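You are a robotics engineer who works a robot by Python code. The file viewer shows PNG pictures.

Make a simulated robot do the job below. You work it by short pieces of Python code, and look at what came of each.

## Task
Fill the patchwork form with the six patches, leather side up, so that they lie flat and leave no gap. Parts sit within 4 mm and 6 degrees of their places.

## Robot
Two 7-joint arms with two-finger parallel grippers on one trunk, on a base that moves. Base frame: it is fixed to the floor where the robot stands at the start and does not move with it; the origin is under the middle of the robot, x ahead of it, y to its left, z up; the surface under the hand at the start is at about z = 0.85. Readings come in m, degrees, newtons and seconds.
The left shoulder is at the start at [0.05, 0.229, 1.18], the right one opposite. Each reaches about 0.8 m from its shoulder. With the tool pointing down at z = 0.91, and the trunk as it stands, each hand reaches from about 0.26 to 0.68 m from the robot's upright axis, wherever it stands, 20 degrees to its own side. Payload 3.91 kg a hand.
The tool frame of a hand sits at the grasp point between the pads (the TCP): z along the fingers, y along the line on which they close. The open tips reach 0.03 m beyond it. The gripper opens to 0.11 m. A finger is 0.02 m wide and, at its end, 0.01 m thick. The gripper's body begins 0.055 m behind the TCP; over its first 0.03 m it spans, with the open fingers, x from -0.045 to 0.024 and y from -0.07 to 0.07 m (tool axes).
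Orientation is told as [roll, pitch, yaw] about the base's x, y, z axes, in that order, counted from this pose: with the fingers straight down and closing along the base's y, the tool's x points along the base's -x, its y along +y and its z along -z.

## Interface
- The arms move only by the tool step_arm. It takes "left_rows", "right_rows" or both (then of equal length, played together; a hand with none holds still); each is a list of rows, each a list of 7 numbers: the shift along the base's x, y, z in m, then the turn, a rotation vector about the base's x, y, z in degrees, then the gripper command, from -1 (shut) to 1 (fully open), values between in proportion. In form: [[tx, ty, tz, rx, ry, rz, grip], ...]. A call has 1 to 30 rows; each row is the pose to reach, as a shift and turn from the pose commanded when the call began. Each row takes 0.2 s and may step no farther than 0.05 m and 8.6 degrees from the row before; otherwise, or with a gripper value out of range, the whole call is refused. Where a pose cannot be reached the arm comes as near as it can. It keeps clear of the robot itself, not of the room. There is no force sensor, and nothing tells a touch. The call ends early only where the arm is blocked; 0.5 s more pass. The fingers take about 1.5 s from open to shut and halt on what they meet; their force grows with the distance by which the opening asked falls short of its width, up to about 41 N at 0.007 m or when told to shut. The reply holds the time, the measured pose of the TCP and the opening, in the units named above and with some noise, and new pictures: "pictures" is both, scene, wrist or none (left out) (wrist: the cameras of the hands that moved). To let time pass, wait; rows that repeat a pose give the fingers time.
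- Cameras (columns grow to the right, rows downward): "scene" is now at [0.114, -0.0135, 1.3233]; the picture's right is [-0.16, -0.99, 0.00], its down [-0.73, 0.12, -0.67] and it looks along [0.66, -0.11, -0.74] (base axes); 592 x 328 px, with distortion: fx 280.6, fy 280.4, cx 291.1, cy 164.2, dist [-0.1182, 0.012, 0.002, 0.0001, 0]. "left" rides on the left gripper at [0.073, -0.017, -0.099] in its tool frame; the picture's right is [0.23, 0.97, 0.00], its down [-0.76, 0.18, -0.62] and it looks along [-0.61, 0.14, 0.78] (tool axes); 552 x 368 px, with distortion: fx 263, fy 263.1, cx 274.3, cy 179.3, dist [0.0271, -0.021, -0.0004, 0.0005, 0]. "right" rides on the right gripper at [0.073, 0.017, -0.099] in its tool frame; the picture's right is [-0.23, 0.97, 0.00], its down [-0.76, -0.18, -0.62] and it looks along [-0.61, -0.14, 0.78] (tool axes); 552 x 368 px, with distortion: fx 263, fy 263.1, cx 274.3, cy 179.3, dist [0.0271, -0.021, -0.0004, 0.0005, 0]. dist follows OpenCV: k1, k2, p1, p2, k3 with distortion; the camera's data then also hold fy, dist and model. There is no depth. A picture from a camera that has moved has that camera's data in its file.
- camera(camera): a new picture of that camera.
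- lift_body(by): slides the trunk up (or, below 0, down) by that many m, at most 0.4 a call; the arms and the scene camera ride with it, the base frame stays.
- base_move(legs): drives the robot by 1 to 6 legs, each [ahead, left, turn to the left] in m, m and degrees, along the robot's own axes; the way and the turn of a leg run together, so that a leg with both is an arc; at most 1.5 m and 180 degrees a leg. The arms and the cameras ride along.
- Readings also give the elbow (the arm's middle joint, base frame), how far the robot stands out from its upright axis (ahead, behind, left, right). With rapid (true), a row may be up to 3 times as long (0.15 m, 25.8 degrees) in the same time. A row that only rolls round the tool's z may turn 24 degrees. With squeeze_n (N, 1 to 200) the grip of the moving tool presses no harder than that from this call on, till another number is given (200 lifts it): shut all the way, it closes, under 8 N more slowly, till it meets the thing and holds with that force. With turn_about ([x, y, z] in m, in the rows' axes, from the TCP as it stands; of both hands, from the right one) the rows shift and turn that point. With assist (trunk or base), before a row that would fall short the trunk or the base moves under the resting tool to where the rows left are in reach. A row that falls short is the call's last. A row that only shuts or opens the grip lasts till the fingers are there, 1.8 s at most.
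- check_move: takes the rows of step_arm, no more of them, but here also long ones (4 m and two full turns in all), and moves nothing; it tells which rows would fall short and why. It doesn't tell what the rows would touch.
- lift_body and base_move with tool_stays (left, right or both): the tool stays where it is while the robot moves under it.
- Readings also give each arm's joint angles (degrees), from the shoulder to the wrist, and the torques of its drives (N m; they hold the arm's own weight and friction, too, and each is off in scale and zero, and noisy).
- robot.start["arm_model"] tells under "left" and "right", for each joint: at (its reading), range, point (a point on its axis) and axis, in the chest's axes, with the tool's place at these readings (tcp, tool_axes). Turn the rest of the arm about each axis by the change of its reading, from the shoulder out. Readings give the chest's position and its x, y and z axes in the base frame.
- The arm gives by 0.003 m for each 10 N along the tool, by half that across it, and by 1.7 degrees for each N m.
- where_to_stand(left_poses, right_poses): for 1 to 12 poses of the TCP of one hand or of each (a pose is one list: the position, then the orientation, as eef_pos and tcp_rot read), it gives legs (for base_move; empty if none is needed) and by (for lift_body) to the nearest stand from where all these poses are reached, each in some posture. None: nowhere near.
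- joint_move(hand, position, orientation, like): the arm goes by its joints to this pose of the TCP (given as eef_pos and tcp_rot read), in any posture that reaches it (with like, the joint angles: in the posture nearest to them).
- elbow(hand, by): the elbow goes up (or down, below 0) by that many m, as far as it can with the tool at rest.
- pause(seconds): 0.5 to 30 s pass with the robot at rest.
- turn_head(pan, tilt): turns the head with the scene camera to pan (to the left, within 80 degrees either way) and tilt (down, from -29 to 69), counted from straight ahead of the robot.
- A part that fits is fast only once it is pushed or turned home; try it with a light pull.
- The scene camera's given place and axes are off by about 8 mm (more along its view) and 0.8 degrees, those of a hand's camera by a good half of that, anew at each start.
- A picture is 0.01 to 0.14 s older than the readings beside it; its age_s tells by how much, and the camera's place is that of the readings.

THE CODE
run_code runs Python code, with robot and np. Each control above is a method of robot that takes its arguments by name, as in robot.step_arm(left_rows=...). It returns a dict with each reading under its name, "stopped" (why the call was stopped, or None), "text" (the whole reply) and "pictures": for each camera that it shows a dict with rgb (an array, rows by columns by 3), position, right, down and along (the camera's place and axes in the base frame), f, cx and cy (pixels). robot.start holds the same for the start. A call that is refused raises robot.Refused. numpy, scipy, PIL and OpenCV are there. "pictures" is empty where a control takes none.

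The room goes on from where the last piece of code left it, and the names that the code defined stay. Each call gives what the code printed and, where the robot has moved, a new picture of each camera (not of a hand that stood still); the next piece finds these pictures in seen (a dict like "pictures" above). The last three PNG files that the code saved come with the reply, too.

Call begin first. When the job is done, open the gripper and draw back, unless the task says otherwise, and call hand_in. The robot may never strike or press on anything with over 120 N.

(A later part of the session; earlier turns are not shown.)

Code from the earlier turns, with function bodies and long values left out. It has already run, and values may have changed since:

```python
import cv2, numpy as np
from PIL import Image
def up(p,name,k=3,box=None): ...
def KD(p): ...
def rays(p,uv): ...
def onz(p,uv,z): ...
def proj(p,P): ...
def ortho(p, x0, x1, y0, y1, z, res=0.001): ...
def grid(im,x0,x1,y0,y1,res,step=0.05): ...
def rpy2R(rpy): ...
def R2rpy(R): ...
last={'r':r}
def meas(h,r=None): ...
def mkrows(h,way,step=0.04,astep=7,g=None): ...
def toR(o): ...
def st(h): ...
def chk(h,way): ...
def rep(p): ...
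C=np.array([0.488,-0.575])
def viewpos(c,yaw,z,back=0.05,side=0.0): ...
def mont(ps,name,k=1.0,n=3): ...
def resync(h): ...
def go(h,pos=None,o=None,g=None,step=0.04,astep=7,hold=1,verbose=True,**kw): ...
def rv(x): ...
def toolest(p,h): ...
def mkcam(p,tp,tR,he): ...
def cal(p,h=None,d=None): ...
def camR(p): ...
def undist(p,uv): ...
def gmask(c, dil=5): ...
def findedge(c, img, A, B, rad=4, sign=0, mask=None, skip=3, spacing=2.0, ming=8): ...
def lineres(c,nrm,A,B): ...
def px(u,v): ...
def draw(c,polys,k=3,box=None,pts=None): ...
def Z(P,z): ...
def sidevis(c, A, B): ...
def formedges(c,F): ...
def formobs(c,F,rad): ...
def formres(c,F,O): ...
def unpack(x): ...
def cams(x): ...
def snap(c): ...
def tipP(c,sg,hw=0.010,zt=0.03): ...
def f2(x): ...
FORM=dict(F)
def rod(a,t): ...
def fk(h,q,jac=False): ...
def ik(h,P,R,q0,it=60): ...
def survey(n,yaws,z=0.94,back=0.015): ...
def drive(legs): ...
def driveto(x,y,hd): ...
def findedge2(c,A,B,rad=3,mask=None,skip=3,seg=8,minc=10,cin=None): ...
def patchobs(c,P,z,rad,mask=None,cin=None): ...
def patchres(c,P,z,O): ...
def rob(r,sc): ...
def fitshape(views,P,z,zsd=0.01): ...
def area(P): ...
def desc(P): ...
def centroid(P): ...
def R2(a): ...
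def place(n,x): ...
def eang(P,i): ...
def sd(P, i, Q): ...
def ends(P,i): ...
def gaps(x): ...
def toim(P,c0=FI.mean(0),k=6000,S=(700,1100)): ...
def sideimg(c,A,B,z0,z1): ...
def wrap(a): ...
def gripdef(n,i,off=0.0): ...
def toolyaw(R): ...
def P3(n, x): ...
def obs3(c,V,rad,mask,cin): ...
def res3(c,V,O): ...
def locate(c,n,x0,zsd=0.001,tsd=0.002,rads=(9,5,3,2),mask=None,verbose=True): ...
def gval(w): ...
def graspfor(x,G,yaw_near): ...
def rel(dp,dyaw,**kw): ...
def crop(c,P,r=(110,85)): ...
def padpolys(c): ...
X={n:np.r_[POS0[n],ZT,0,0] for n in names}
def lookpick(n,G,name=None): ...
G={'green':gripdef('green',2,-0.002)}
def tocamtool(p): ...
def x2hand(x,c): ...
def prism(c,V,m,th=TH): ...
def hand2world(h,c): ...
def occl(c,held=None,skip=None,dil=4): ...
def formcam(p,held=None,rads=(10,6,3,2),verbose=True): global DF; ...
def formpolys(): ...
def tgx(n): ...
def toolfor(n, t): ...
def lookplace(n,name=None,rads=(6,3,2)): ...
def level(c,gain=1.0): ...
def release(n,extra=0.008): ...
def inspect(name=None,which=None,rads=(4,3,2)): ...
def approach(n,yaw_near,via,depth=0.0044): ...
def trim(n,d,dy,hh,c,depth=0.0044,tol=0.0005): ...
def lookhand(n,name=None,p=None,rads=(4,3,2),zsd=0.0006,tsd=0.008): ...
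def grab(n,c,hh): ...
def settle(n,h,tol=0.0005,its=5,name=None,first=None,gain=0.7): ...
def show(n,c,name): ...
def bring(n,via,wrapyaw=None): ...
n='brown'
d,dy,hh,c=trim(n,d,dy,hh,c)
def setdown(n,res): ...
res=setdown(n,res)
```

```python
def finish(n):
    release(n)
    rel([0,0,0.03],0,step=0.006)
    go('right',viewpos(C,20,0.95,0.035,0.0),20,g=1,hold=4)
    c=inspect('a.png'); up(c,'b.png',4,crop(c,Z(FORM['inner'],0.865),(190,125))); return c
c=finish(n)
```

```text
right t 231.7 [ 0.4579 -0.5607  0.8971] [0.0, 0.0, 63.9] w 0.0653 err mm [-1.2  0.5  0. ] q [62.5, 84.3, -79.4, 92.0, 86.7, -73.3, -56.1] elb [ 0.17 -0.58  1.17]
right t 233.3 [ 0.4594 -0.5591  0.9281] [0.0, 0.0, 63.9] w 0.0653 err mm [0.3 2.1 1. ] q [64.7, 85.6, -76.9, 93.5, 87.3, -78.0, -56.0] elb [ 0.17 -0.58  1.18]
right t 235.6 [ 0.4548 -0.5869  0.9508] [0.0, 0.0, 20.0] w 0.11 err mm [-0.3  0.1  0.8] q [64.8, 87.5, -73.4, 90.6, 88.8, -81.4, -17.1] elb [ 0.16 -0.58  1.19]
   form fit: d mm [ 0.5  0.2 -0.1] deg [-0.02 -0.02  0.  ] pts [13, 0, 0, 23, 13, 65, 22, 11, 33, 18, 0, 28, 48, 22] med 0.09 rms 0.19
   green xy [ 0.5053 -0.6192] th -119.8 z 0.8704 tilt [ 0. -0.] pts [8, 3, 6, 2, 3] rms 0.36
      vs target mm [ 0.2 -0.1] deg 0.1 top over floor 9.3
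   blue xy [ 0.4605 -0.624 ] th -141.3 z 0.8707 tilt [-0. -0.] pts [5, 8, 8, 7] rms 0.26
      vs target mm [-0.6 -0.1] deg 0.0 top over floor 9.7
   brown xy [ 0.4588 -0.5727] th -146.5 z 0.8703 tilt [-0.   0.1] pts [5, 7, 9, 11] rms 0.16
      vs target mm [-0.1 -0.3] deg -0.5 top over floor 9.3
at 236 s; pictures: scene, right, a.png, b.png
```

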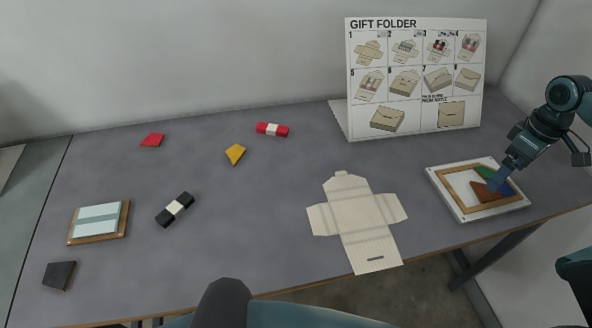

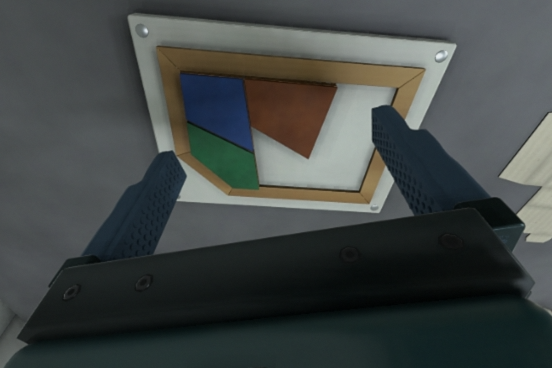

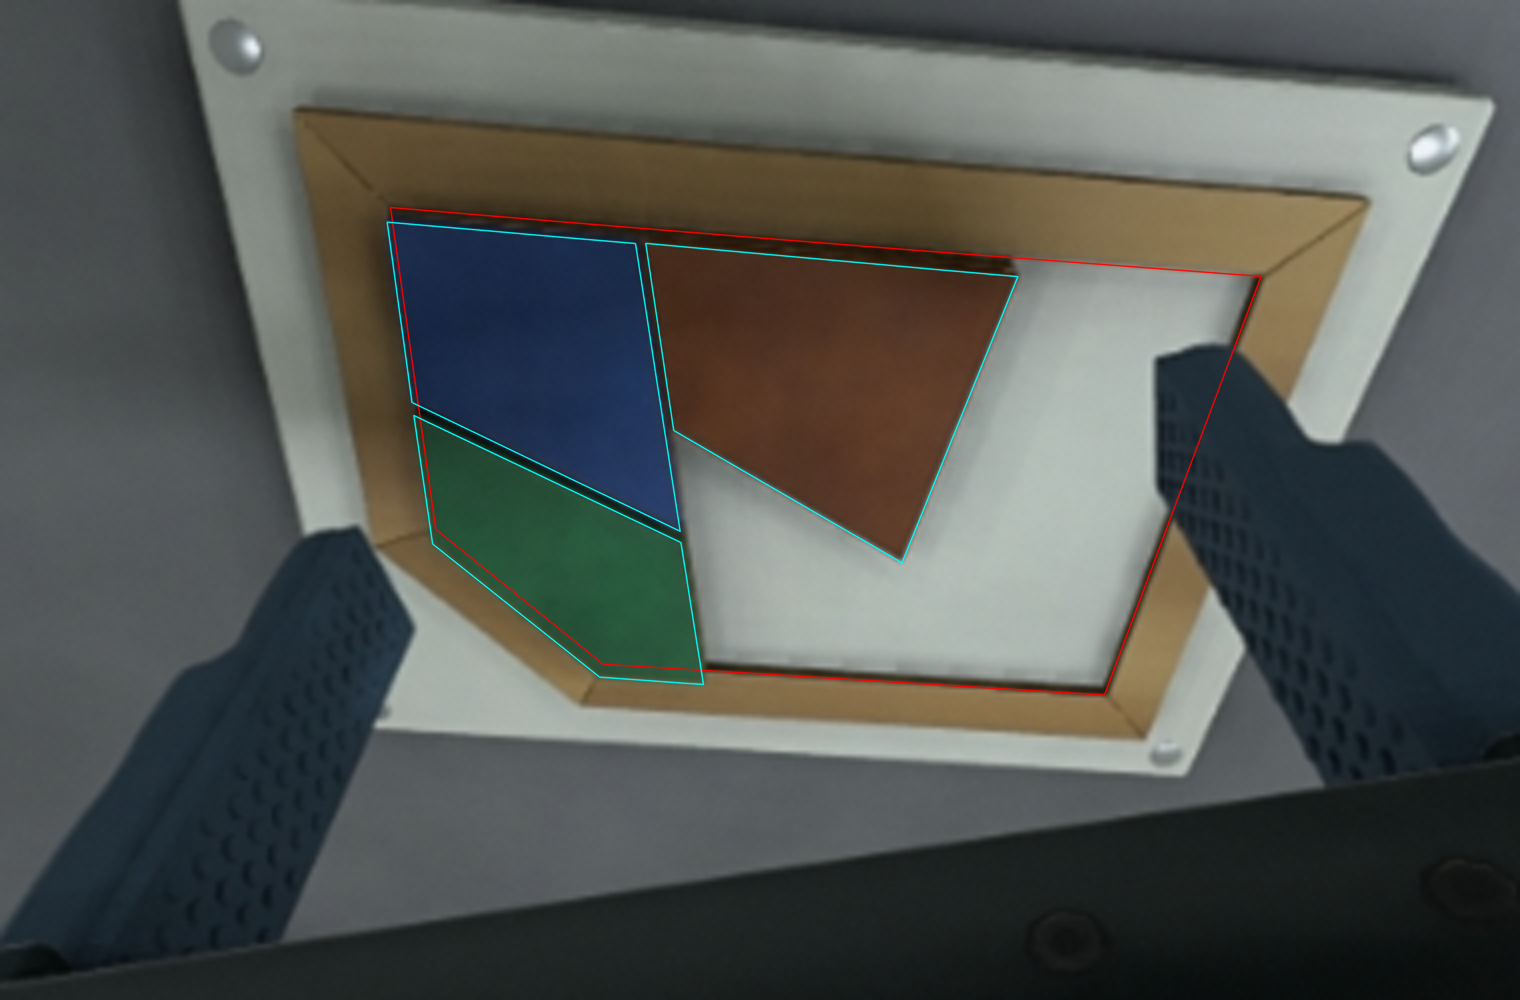

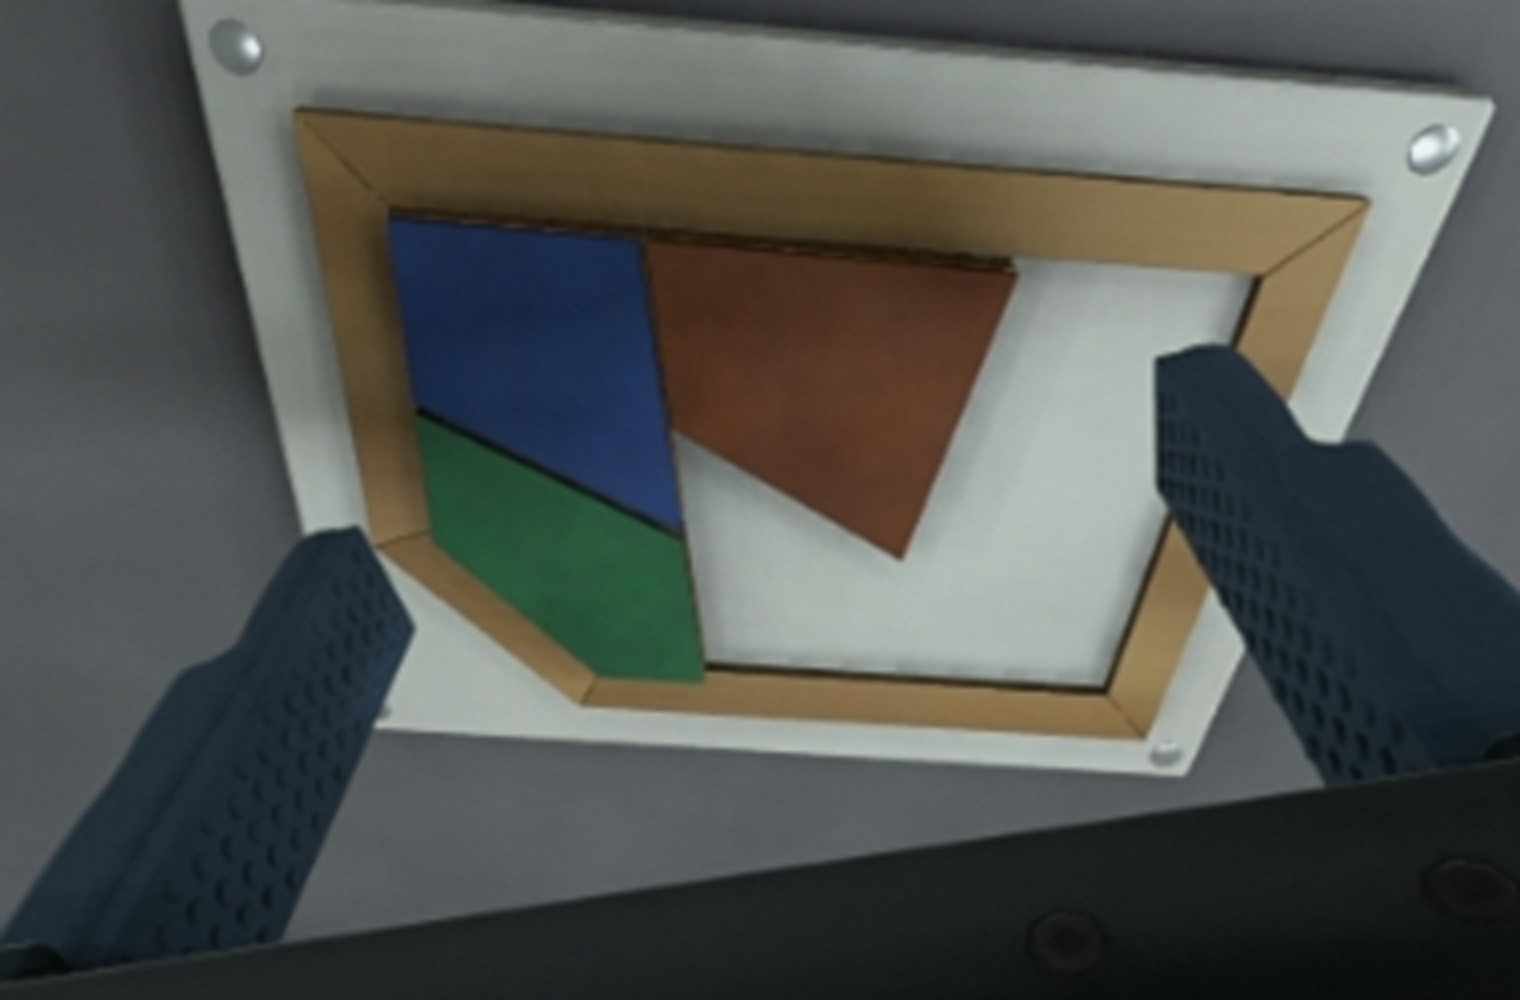

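```python
def toleft(hd=28):
    b=last['r']['robot x, y, heading']
    go('right',[0.46,-0.52,1.0],20,verbose=False)
    go('right',[b[0]+0.42,b[1]-0.28,1.0],0,verbose=False)
    return driveto(0.076,0.262,hd)
toleft()
n='red'; G[n]=gripdef(n,1,-0.004)
pt,yaw=graspfor(X[n],G[n],-31); print(pt,yaw)
print(chk('right',[([0.68,0.2,0.99],-20),([*pt,0.97],yaw),([*pt,0.884],yaw)]))
go('right',[0.68,0.2,0.99],-20,g=gval(G[n]['w']+0.022))
go('right',[pt[0]-0.02,pt[1],0.95],yaw,step=0.02)
robot.turn_head(pan=-25,tilt=35)
d,dy,hh,c=lookpick(n,G[n],'a.png')
b=(0.68,0.92,0.05,0.35); Image.fromarray(grid(ortho(c,*b,0.85,0.0004),*b,0.0004,0.02)).save('b.png')
```

```text
base [0.0724, 0.2687, 27.3] chest [0.0751, 0.2702, 1.1979]
right t 243.2 [0.5777 0.2168 0.9995] [-0.1, 0.0, 27.6] w 0.11 err mm [0. 0. 0.] q [70.9, 60.9, -68.2, 112.1, 83.2, -98.0, 48.9] elb [ 0.49 -0.06  1.15]
[0.75983927 0.18932504] -30.614332306838378
every row is in reach
right t 245.3 [0.6796 0.2007 0.99  ] [0.1, 0.1, -20.5] w 0.0826 err mm [-0.4  0.7  0. ] q [71.1, 54.8, -65.9, 87.5, 78.9, -97.8, 77.5] elb [ 0.5  -0.04  1.14]
right t 247.3 [0.7386 0.1896 0.9529] [-0.1, -0.1, -30.9] w 0.0739 err mm [-1.2  0.3  2.9] q [71.5, 48.8, -68.5, 68.7, 76.0, -92.4, 75.7] elb [ 0.51 -0.01  1.14]
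   red xy [0.7681 0.1881] th -0.0 z 0.8586 tilt [0. 0.] pts [4, 6, 8, 4] rms 0.11
   off mm [20.6 -0.2] dyaw 0.3  tips above top: seen 64.0 read 63.8 rp [-0.13 -0.09] w 0.0739
at 248 s; pictures: scene, right, left, a.png, b.png
```

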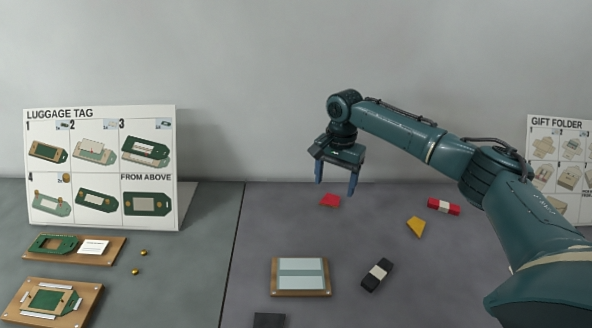

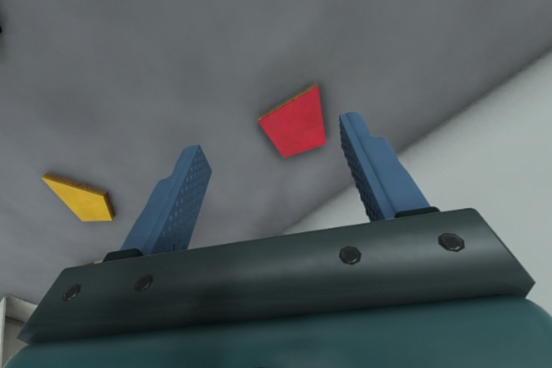

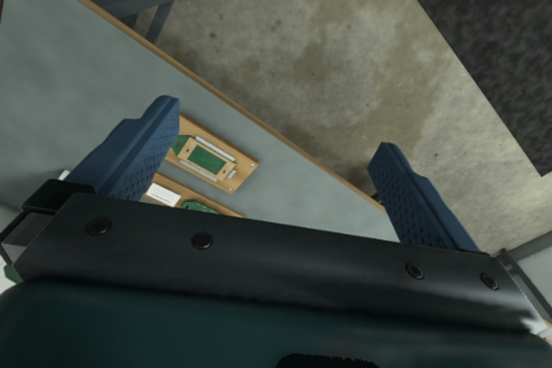

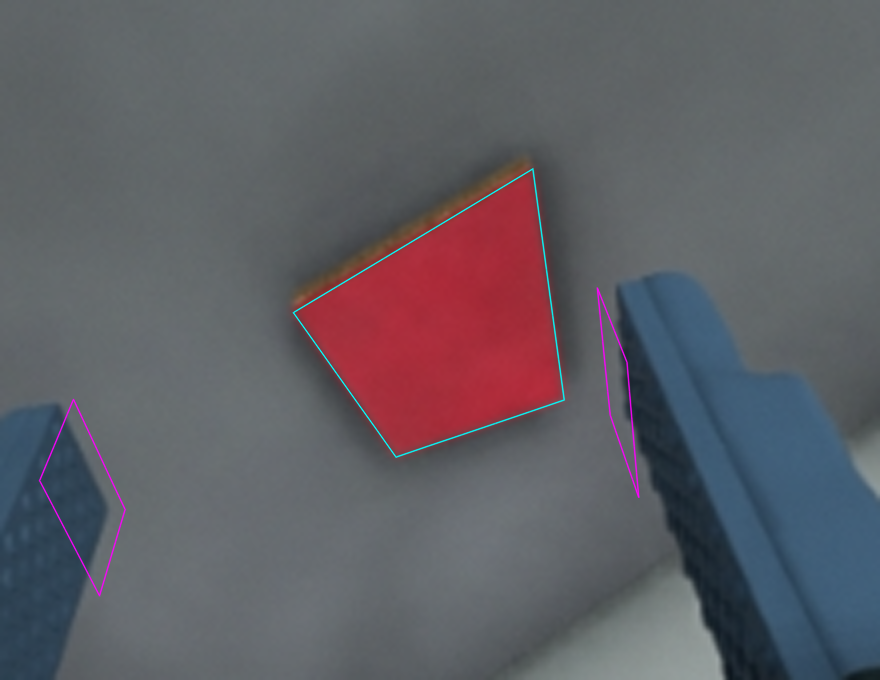

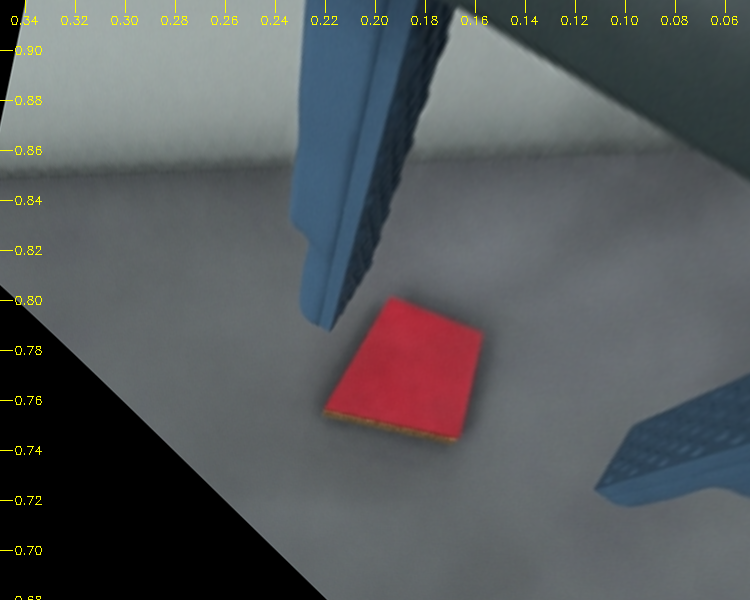

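```python
rel([*d,-(hh-0.03)],dy,step=0.01,hold=3)
d,dy,hh,c=lookpick(n,G[n])
rel([*d,-(hh-0.006)],dy,step=0.01,hold=2)
d,dy,hh,c=lookpick(n,G[n])
assert np.linalg.norm(d)<0.004 and abs(dy)<2 and 0.003<hh<0.01
rel([*d,-(hh+0.0044)],dy,step=0.004,hold=2)
d,dy,hh,c=lookpick(n,G[n],'a.png')
d,dy,hh,c=trim(n,d,dy,hh,c)
```

```text
right t 250.1 [0.76   0.1887 0.9163] [0.1, -0.3, -30.5] w 0.0737 err mm [-0.5 -0.4  0.2] q [69.5, 44.6, -69.0, 59.3, 74.1, -87.7, 70.2] elb [0.52 0.01 1.12]
   red xy [0.7681 0.1886] th -0.1 z 0.8591 tilt [ 0. -0.] pts [5, 8, 9, 6] rms 0.20
   off mm [-0.5  1.1] dyaw -0.3  tips above top: seen 27.2 read 27.4 rp [ 0.05 -0.31] w 0.0737
right t 251.6 [0.7604 0.1895 0.8942] [0.1, -0.3, -30.8] w 0.0727 err mm [ 0.4 -0.7 -0.6] q [67.6, 43.3, -69.0, 57.1, 73.4, -85.3, 69.8] elb [0.51 0.02 1.11]
   red xy [0.7682 0.1884] th -0.1 z 0.8587 tilt [ 0.  -0.1] pts [6, 8, 10, 6] rms 0.21
   off mm [-1.3 -0.5] dyaw 0.1  tips above top: seen 5.6 read 5.5 rp [ 0.08 -0.31] w 0.0727
right t 252.7 [0.7583 0.1911 0.8848] [0.1, -0.3, -30.8] w 0.0727 err mm [-0.4  1.4 -0. ] q [66.5, 43.0, -69.0, 56.7, 73.1, -84.2, 69.7] elb [0.52 0.02 1.11]
   red xy [0.7683 0.1901] th 0.1 z 0.8600 tilt [ 0.  -0.2] pts [6, 9, 11, 6] rms 0.21
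   off mm [ 0.4 -0.6] dyaw 0.3  tips above top: seen -4.9 read -3.7 rp [ 0.12 -0.32] w 0.0727
at 253 s; pictures: scene, right, a.png
```

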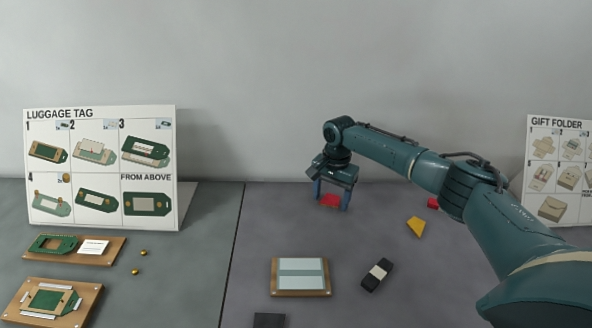

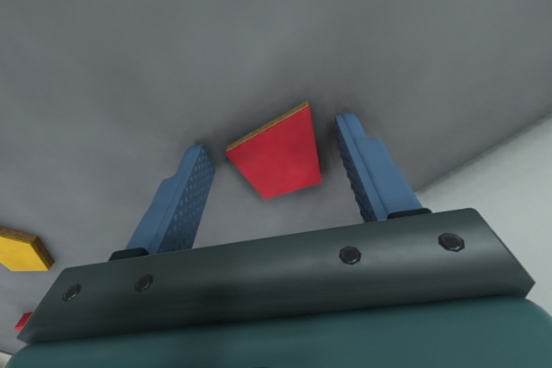

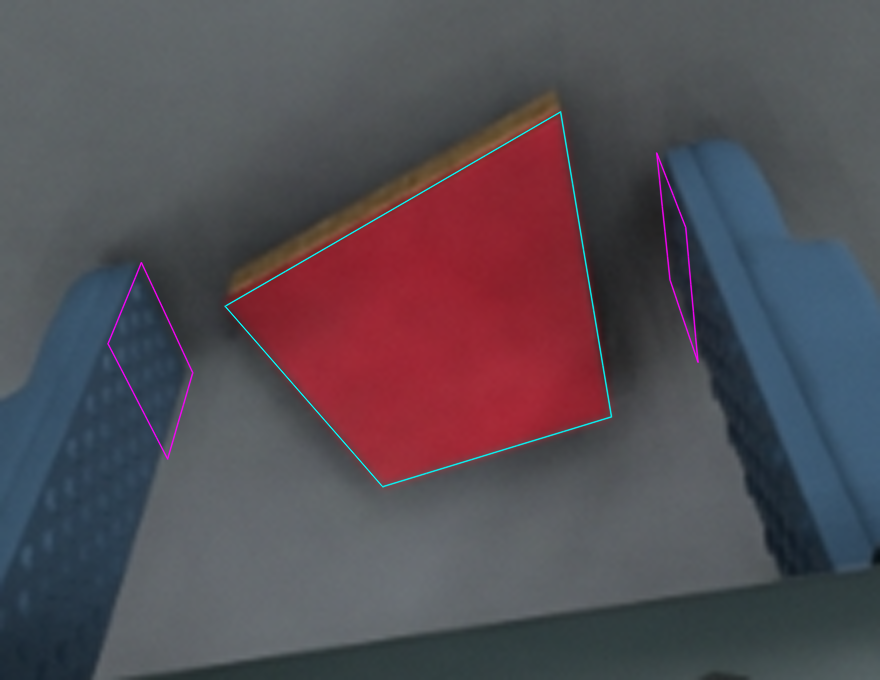

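```python
grab(n,c,-0.0047)
```

```text
before close [8.9 3.3] 30.9 4.7
right t 255.7 [0.7583 0.1912 0.8849] [0.1, -0.3, -30.8] w 0.0503 err mm [-0.4  1.5  0.1] q [66.5, 43.0, -69.0, 56.7, 73.1, -84.2, 69.7] elb [0.52 0.02 1.11]
   in hand: xy mm [8.8 3.8] th 30.4 top over tips 4.8 tilt [ 0.3 -0.2] w 0.0503
right t 257.4 [0.7589 0.1914 0.9088] [0.1, -0.3, -30.8] w 0.0503 err mm [ 0.2  1.7 -1. ] q [68.3, 44.2, -68.1, 59.1, 73.3, -87.3, 70.7] elb [0.52 0.01 1.12]
   in hand: xy mm [8.9 3.8] th 30.4 top over tips 4.7 tilt [ 0.3 -0.1] w 0.0503
at 257 s; pictures: scene, right, a.png
```

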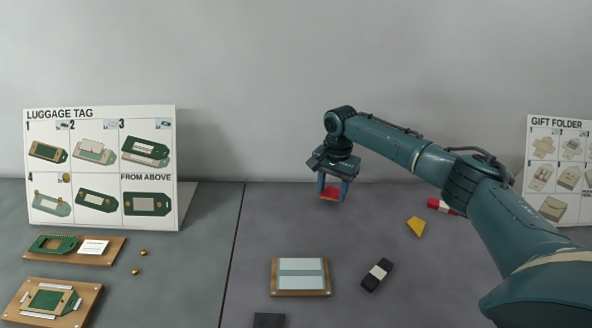

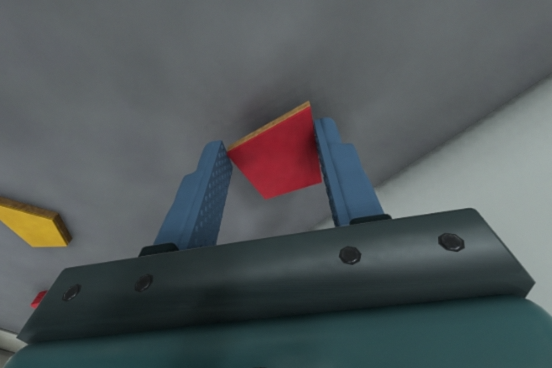

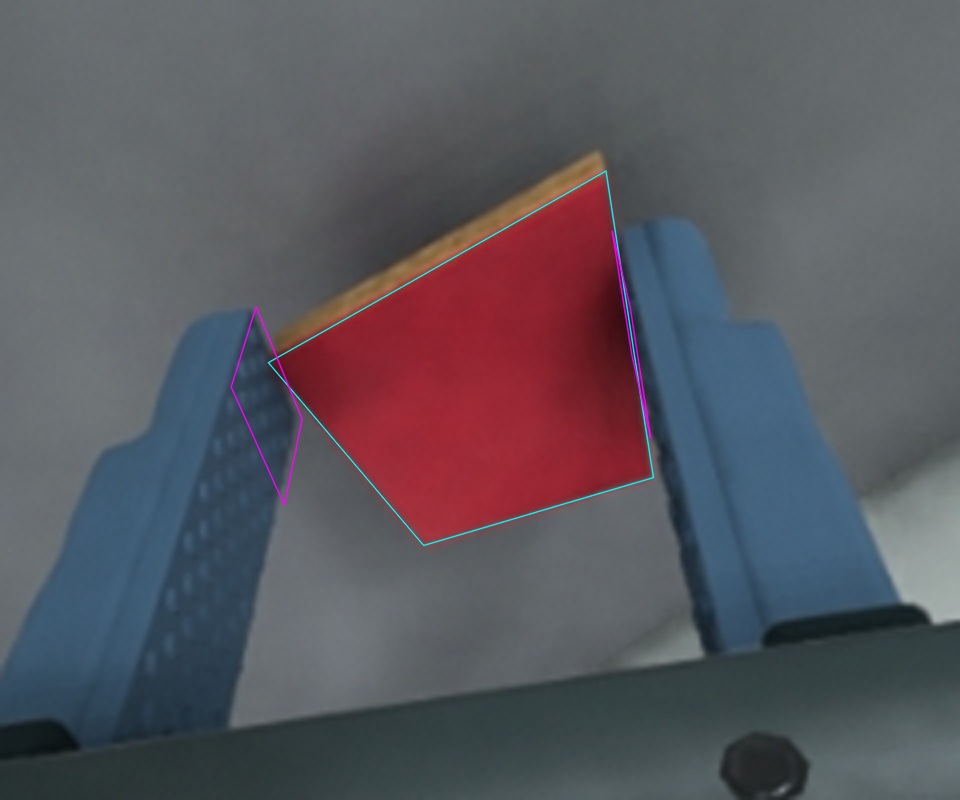

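```python
rel([-0.05,0,0.06],0,step=0.02,verbose=False)
go('right',[0.57,0.18,1.0],-25,step=0.03,astep=6)
def toform():
    hd=last['r']['robot x, y, heading'][2]
    if abs(hd)>3: drive([[0,0,float(-hd)]])
    driveto(0.08,-0.04,0)
toform()
robot.turn_head(pan=-30,tilt=48)
res=bring(n,[([0.46,-0.48,0.99],-80)])
```

```text
right t 260.3 [0.57   0.1808 1.0017] [0.1, -0.3, -25.0] w 0.0503 err mm [0.  0.8 1.7] q [66.6, 68.1, -63.6, 116.6, 84.1, -97.8, 98.6] elb [ 0.47 -0.1   1.16]
base [0.0759, 0.2699, 0.3] chest [0.0749, 0.2716, 1.1961]
right t 262.1 [ 0.4731 -0.0367  1.0014] [0.0, -0.2, -52.3] w 0.0503 err mm [0. 0. 0.] q [66.6, 68.0, -63.6, 116.5, 84.1, -97.9, 98.6] elb [ 0.25 -0.24  1.16]
base [0.078, -0.0443, -0.0] chest [0.0791, -0.0435, 1.1964]
right t 265.7 [ 0.474  -0.3543  1.0018] [0.1, -0.2, -52.6] w 0.0503 err mm [0. 0. 0.] q [66.6, 68.0, -63.6, 116.5, 84.1, -97.9, 98.6] elb [ 0.25 -0.55  1.15]
[ 0.45611799 -0.51130523] -105.91402415518822
every row is in reach
right t 271.2 [ 0.4579 -0.5095  0.9293] [-0.2, 0.2, -105.7] w 0.0503 err mm [ 1.8  1.8 -1. ] q [53.4, 84.7, -64.9, 102.5, 84.5, -79.7, 123.3] elb [ 0.17 -0.58  1.18]
   form fit: d mm [-0.4  0.1  0.3] deg [ 0.01  0.17 -0.09] pts [2, 0, 0, 28, 30, 13, 0, 9, 45, 51, 26, 0, 56, 0] med 0.15 rms 0.19
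   off mm [-1.23 -2.07] dyaw -0.05 corner err max 2.43 | bottom over floor 34.0 tips over floor 38.3 rp [-0.36  0.12]
   form fit: d mm [ 0.3  0.3 -0.1] deg [ 0.05  0.19 -0.1 ] pts [1, 0, 0, 30, 26, 18, 0, 3, 49, 57, 22, 0, 52, 0] med 0.13 rms 0.18
   off mm [-0.37  1.14] dyaw -0.07 corner err max 1.27 | bottom over floor 12.6 tips over floor 16.9 rp [-0.4   0.16]
   form fit: d mm [0.7 0.6 0.4] deg [ 0.05  0.2  -0.07] pts [0, 0, 0, 30, 28, 19, 0, 2, 49, 58, 20, 0, 51, 0] med 0.14 rms 0.18
   off mm [ 0.45 -0.45] dyaw -0.08 corner err max 0.65 | bottom over floor 11.8 tips over floor 16.1 rp [-0.37  0.18]
   form fit: d mm [-0.4  0.4 -0.2] deg [ 0.07  0.19 -0.08] pts [0, 0, 0, 30, 26, 18, 0, 2, 49, 58, 20, 0, 52, 0] med 0.13 rms 0.17
   off mm [0.19 0.23] dyaw -0.07 corner err max 0.33 | bottom over floor 11.7 tips over floor 16.0 rp [-0.37  0.18]
at 275 s; pictures: scene, right, left, a.png
```

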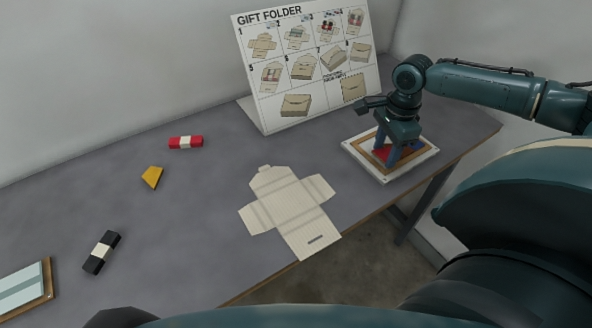

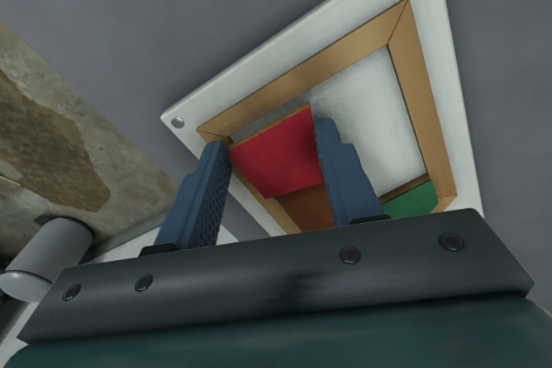

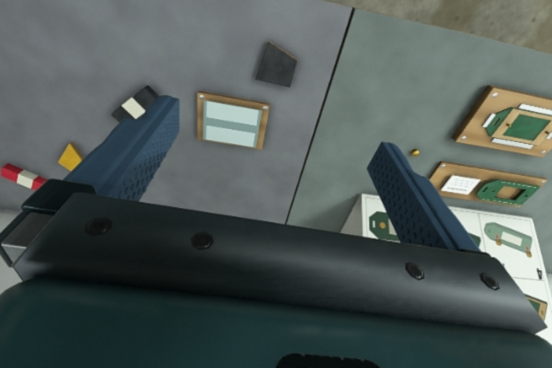

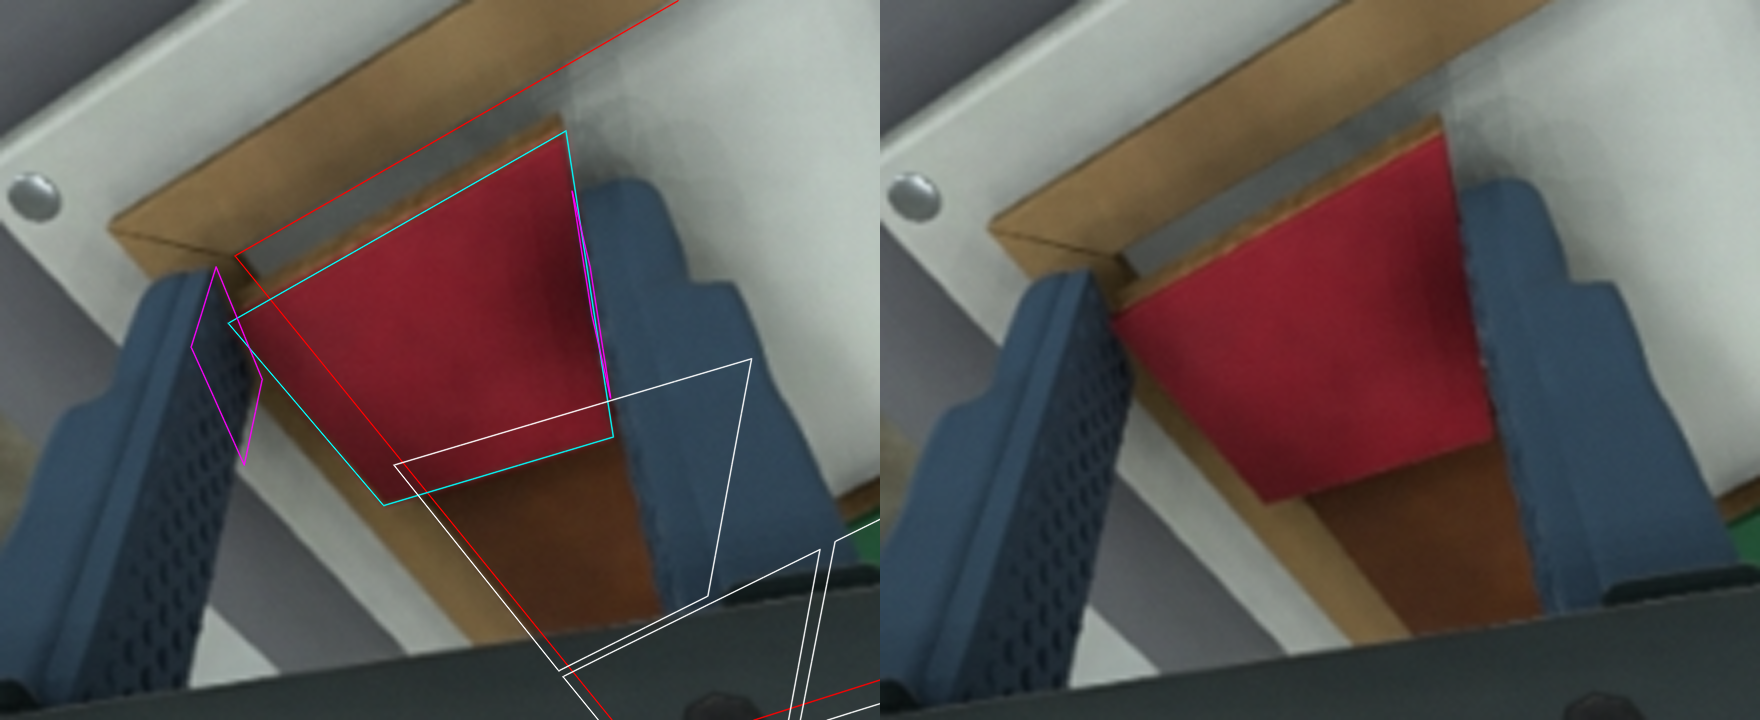

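```python
res=setdown(n,res)
```

```text
form fit: d mm [ 0.3  1.3 -0.7] deg [ 0.08  0.19 -0.06] pts [0, 0, 0, 30, 19, 16, 0, 0, 50, 60, 18, 0, 50, 0] med 0.12 rms 0.19
   off mm [-0.43 -0.63] dyaw -0.07 corner err max 0.80 | bottom over floor 5.6 tips over floor 9.9 rp [-0.38  0.13]
   form fit: d mm [ 1.3 -0.  -0.1] deg [ 0.09  0.2  -0.01] pts [0, 0, 0, 31, 20, 16, 0, 1, 51, 60, 19, 0, 51, 0] med 0.12 rms 0.19
   off mm [0.24 0.59] dyaw 0.43 corner err max 0.86 | bottom over floor 4.6 tips over floor 8.9 rp [-0.35  0.09]
   form fit: d mm [0.1 0.3 0.1] deg [0.1  0.22 0.02] pts [0, 0, 0, 30, 19, 16, 0, 0, 50, 61, 18, 0, 50, 0] med 0.14 rms 0.20
   off mm [-1.15  0.3 ] dyaw -0.08 corner err max 1.26 | bottom over floor 4.6 tips over floor 8.9 rp [-0.32  0.13]
   form fit: d mm [ 0.7  0.5 -0.5] deg [0.1  0.21 0.02] pts [0, 0, 0, 31, 20, 16, 0, 0, 50, 60, 19, 0, 50, 0] med 0.13 rms 0.19
   off mm [0.25 0.59] dyaw -0.08 corner err max 0.69 | bottom over floor 4.6 tips over floor 8.9 rp [-0.33  0.12]
   form fit: d mm [ 1.1 -0.2 -0.1] deg [0.11 0.23 0.02] pts [0, 0, 0, 30, 23, 16, 0, 0, 50, 60, 20, 0, 51, 0] med 0.15 rms 0.20
   off mm [0.24 0.64] dyaw -0.07 corner err max 0.73 | bottom over floor 5.6 tips over floor 9.9 rp [-0.3   0.12]
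   in hand: xy mm [8.8 3.8] th 30.7 top over tips 4.9 tilt [ 0.3 -0.1] w 0.0503
right t 280.7 [ 0.4561 -0.5106  0.8969] [0.0, 0.1, -105.9] w 0.0503 err mm [ 1.6  1.1 -0.2] q [50.1, 83.4, -66.7, 100.7, 82.7, -74.8, 123.1] elb [ 0.17 -0.58  1.17]
   form fit: d mm [0.5 0.3 0.1] deg [0.1  0.23 0.02] pts [0, 0, 0, 31, 19, 15, 0, 0, 51, 62, 17, 0, 49, 0] med 0.14 rms 0.20
   off mm [ 0.36 -0.7 ] dyaw -0.08 corner err max 0.82 | bottom over floor 1.1 tips over floor 5.4 rp [-0.27  0.07]
   in hand: xy mm [9.8 3.6] th 30.8 top over tips 4.1 tilt [0.5 0.2] w 0.0503
at 281 s; pictures: scene, right, a.png
```

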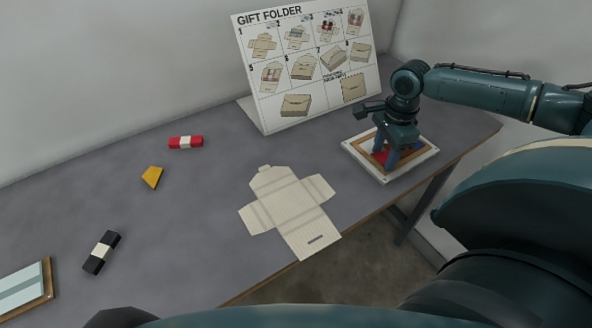

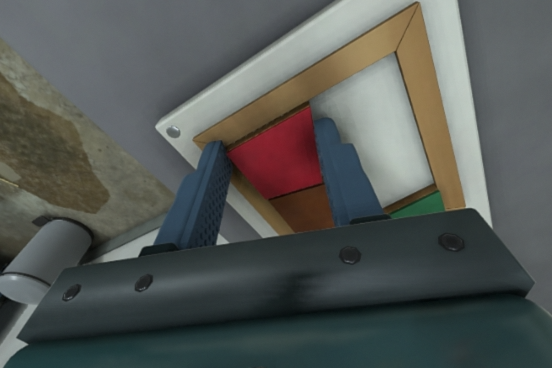

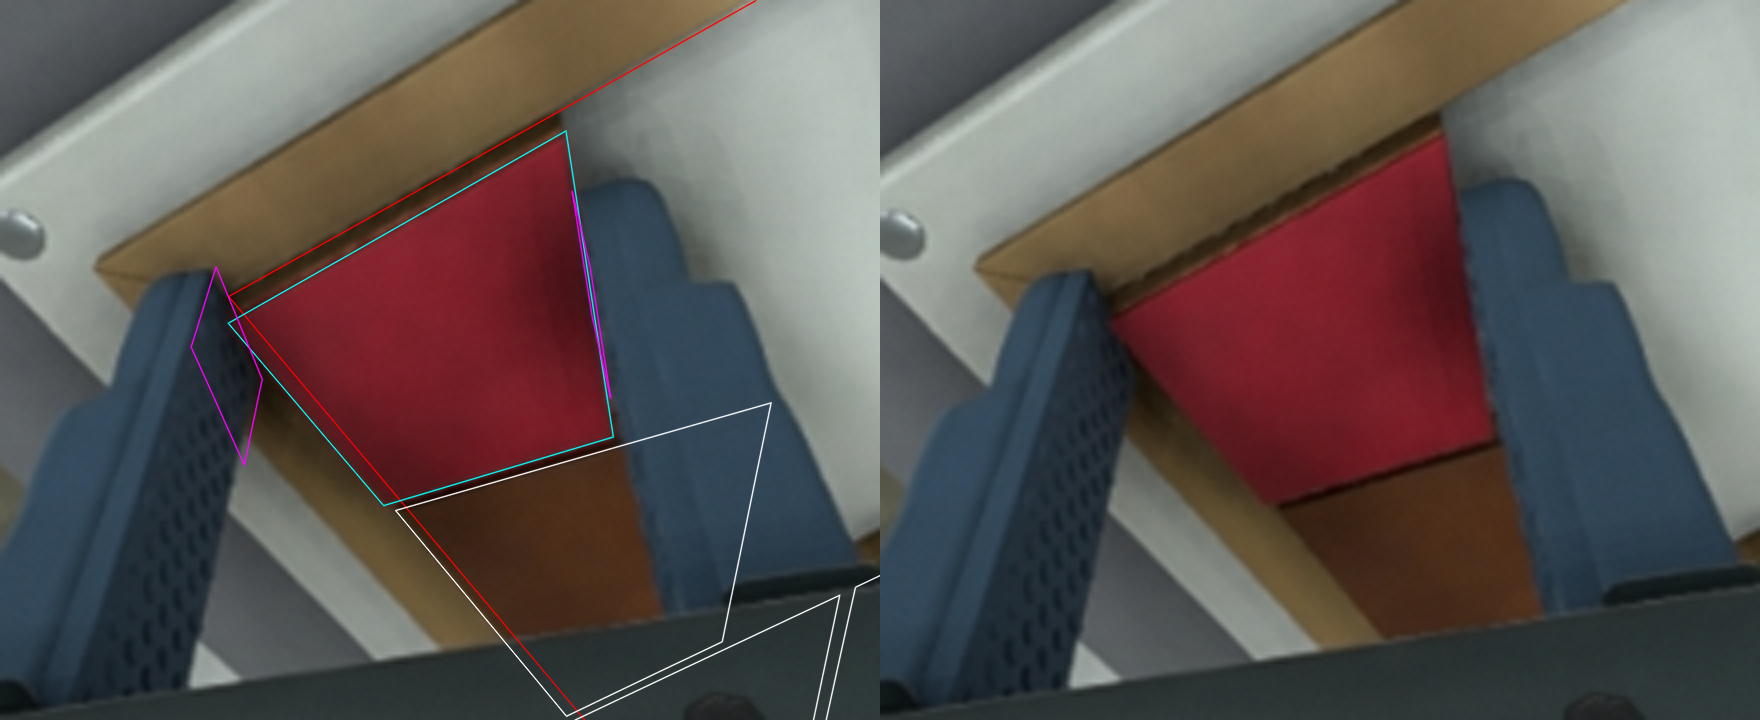

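```python
c=finish(n)
```

```text
right t 282.1 [ 0.4562 -0.5106  0.8969] [0.0, 0.1, -105.9] w 0.0584 err mm [ 1.7  1.1 -0.2] q [50.1, 83.4, -66.7, 100.7, 82.7, -74.8, 123.1] elb [ 0.17 -0.58  1.17]
right t 283.7 [ 0.4559 -0.5103  0.9276] [0.0, 0.1, -105.9] w 0.0584 err mm [1.4 1.4 0.5] q [52.3, 84.8, -64.3, 102.6, 84.3, -79.2, 123.3] elb [ 0.17 -0.58  1.18]
right t 288.2 [ 0.4557 -0.5877  0.9482] [-0.1, 0.0, 19.9] w 0.1092 err mm [ 0.6 -0.7 -1.8] q [50.6, 87.3, -59.2, 90.6, 88.1, -81.4, -17.0] elb [ 0.16 -0.58  1.18]
   form fit: d mm [0.2 0.  0.5] deg [-0.01  0.03 -0.01] pts [0, 0, 0, 23, 9, 66, 24, 11, 34, 18, 0, 28, 49, 22] med 0.10 rms 0.18
   green xy [ 0.5054 -0.6192] th -119.9 z 0.8703 tilt [-0. -0.] pts [8, 3, 6, 2, 3] rms 0.37
      vs target mm [ 0.2 -0.2] deg 0.1 top over floor 9.3
   blue xy [ 0.4605 -0.6241] th -141.4 z 0.8706 tilt [-0. -0.] pts [5, 8, 8, 7] rms 0.26
      vs target mm [-0.6 -0.2] deg -0.1 top over floor 9.6
   brown xy [ 0.4586 -0.5737] th -146.3 z 0.8706 tilt [-0.   0.1] pts [5, 7, 9, 11] rms 0.18
      vs target mm [-0.3 -1.3] deg -0.4 top over floor 9.6
   red xy [ 0.4564 -0.5211] th -75.2 z 0.8701 tilt [0. 0.] pts [5, 6, 1, 6] rms 0.07
      vs target mm [-0.9 -0.2] deg 0.3 top over floor 9.0
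at 288 s; pictures: scene, right, a.png, b.png
```

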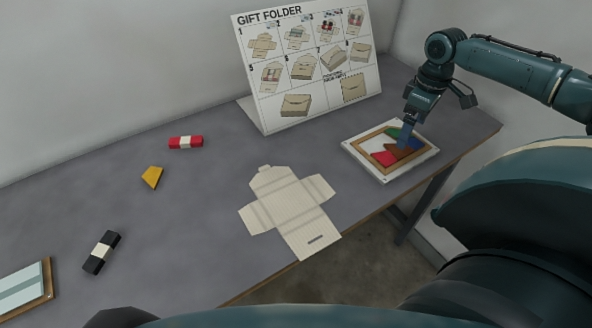

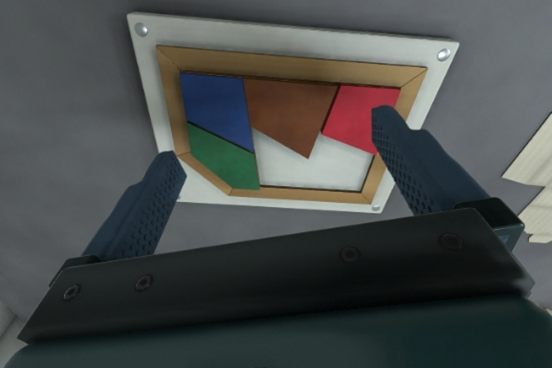

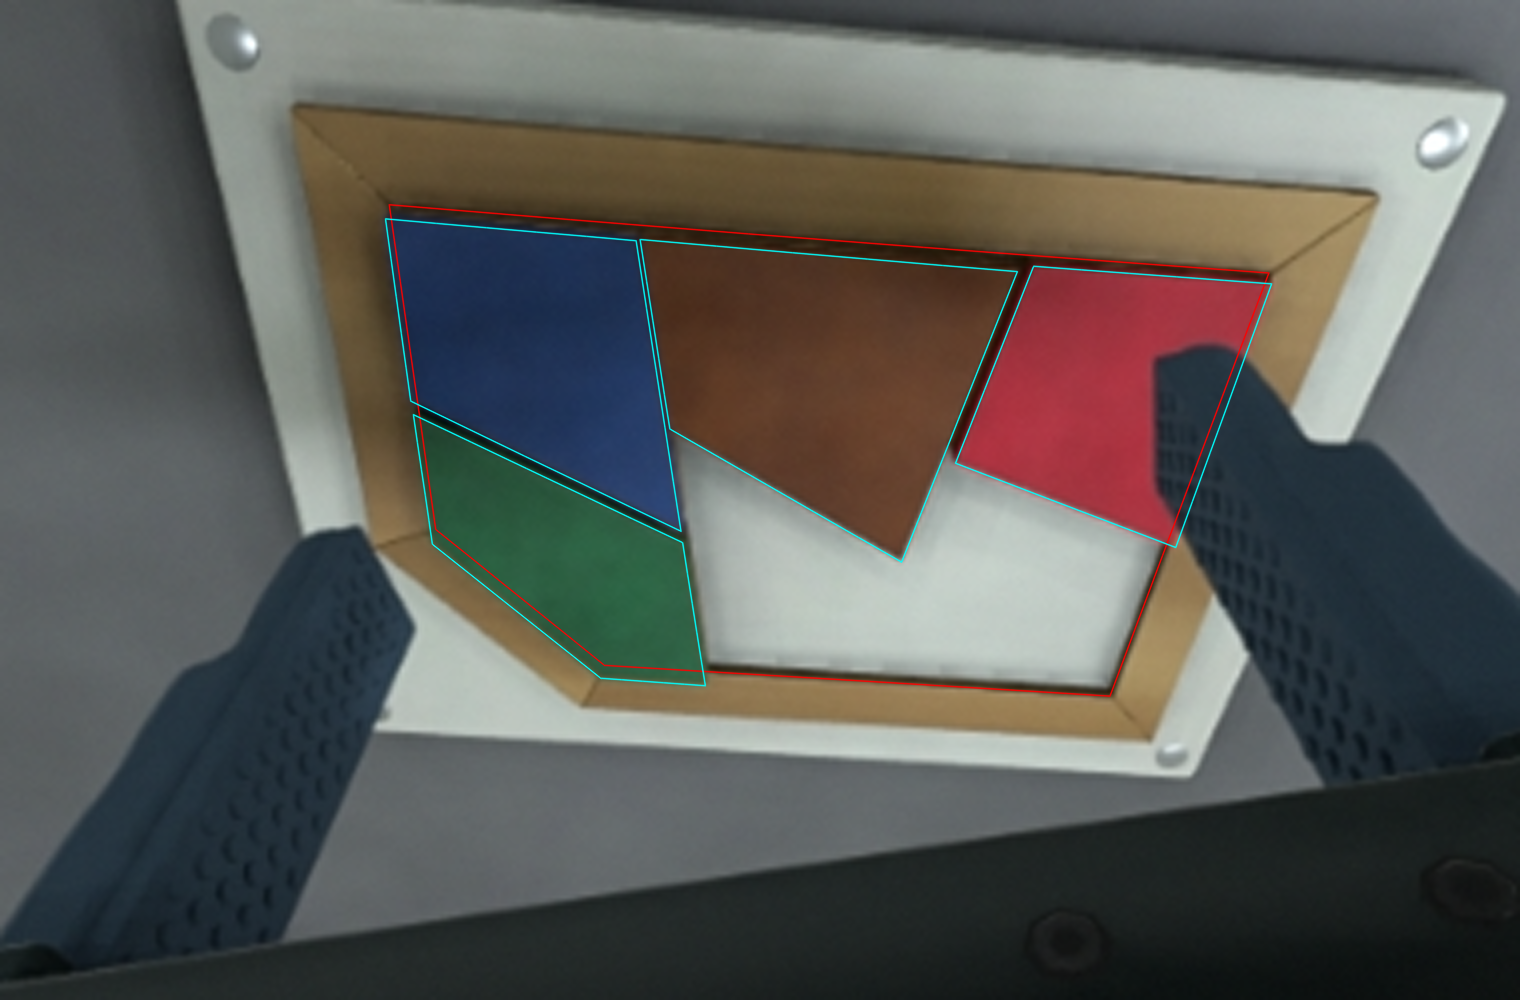

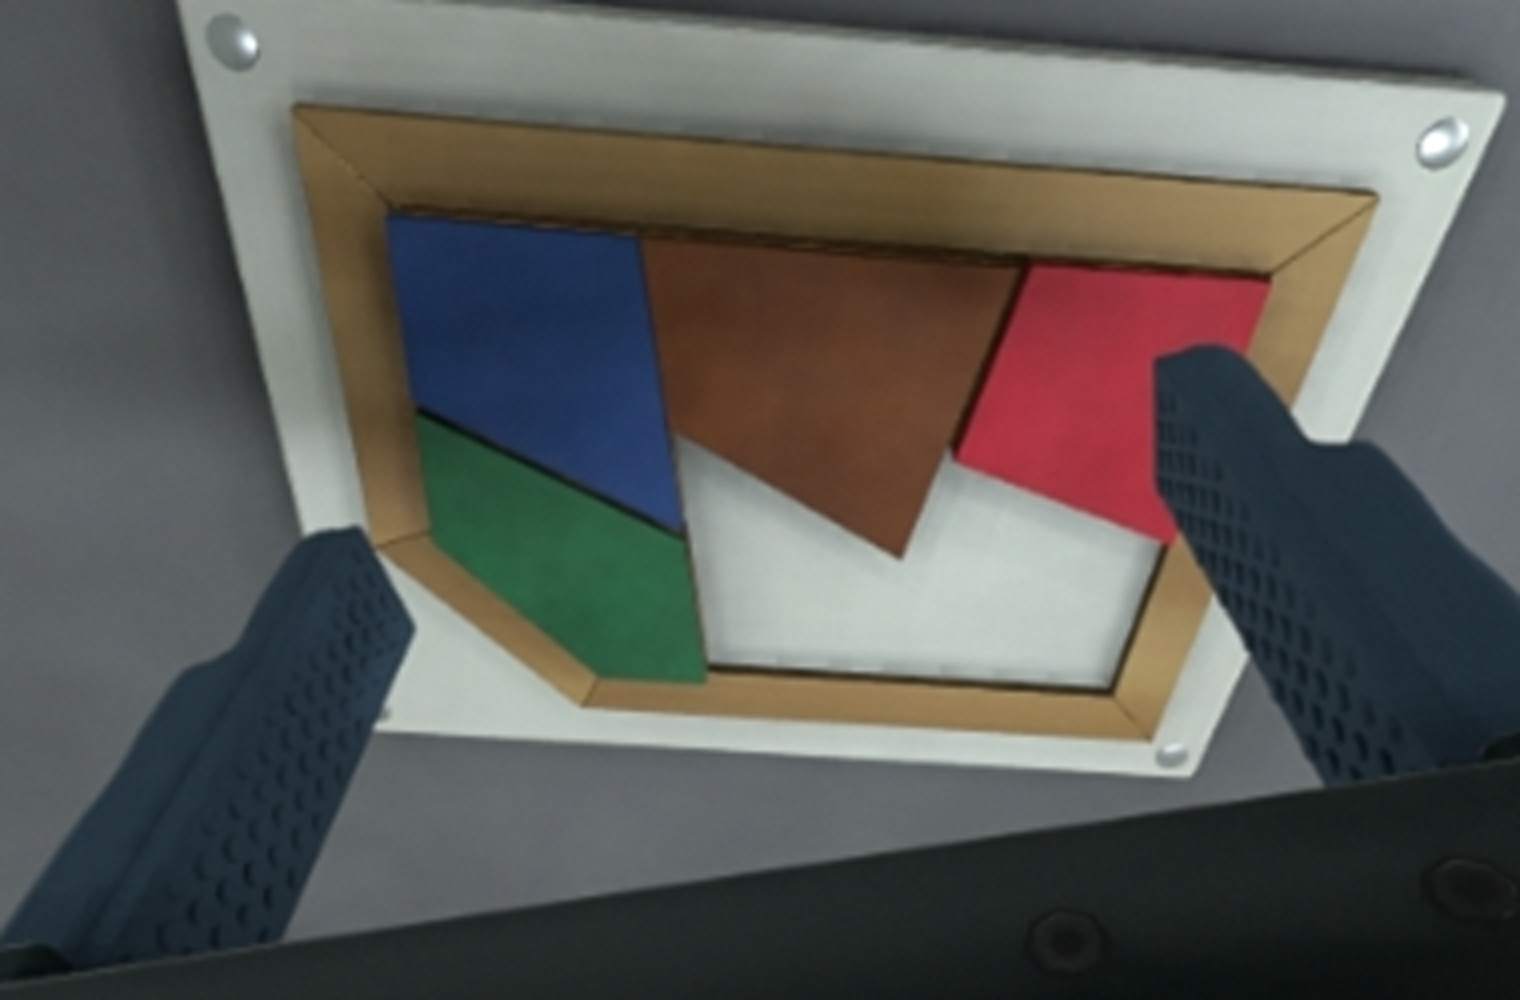

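```python
toleft(0)
robot.turn_head(pan=0,tilt=48)
n='black'; G[n]=gripdef(n,3,-0.006)
d,dy,hh,c=approach(n,-10,[([0.50,0.2,1.0],-5)])
d,dy,hh,c=trim(n,d,dy,hh,c)
```

```text
base [0.0767, 0.2616, -0.0] chest [0.076, 0.261, 1.1974]
right t 294.1 [ 0.4989 -0.0191  1.0023] [0.0, 0.1, 0.4] w 0.1092 err mm [0. 0. 0.] q [62.5, 58.6, -56.7, 111.9, 80.3, -103.7, 47.8] elb [ 0.29 -0.22  1.13]
grasp [0.43930526 0.32644607] -9.682760932317194
every row is in reach
right t 301.1 [0.4408 0.3275 0.925 ] [-0.2, 0.0, -9.7] w 0.0785 err mm [1.5 1.1 0. ] q [69.3, 4.3, -83.6, 95.8, 69.9, -96.6, 99.1] elb [0.42 0.03 1.09]
   black xy [0.4251 0.3254] th -0.0 z 0.8585 tilt [-0. -0.] pts [9, 7, 9, 10] rms 0.18
   off mm [-1.8 -1.5] dyaw 0.0  tips above top: seen 36.6 read 36.2 rp [-0.22  0.03] w 0.0785
right t 302.5 [0.4384 0.3248 0.8951] [-0.2, 0.0, -9.7] w 0.0785 err mm [ 0.9 -0.2  0.5] q [66.5, 4.9, -85.9, 95.1, 66.9, -94.0, 98.5] elb [0.41 0.03 1.07]
   black xy [0.4257 0.3255] th 0.0 z 0.8579 tilt [-0. -0.] pts [10, 8, 11, 6] rms 0.14
   off mm [1.  1.1] dyaw 0.1  tips above top: seen 6.8 read 5.9 rp [-0.2   0.07] w 0.0785
right t 303.6 [0.4391 0.3253 0.8835] [-0.2, 0.0, -9.7] w 0.0785 err mm [ 0.5 -0.8 -0.4] q [65.6, 4.9, -86.7, 94.0, 65.9, -92.8, 97.8] elb [0.41 0.03 1.07]
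   black xy [0.4248 0.3251] th 0.1 z 0.8580 tilt [ 0.  -0.1] pts [11, 8, 12, 11] rms 0.20
   off mm [-0.4  1. ] dyaw 0.1  tips above top: seen -4.6 read -5.4 rp [-0.25  0.  ] w 0.0785
   black xy [0.4247 0.3261] th 0.1 z 0.8586 tilt [ 0.  -0.1] pts [11, 8, 12, 11] rms 0.17
   off mm [-0.3  0. ] dyaw 0.2  tips above top: seen -4.6 read -4.7 rp [-0.21  0.02] w 0.0785
at 305 s; pictures: scene, right, left, a.png
```

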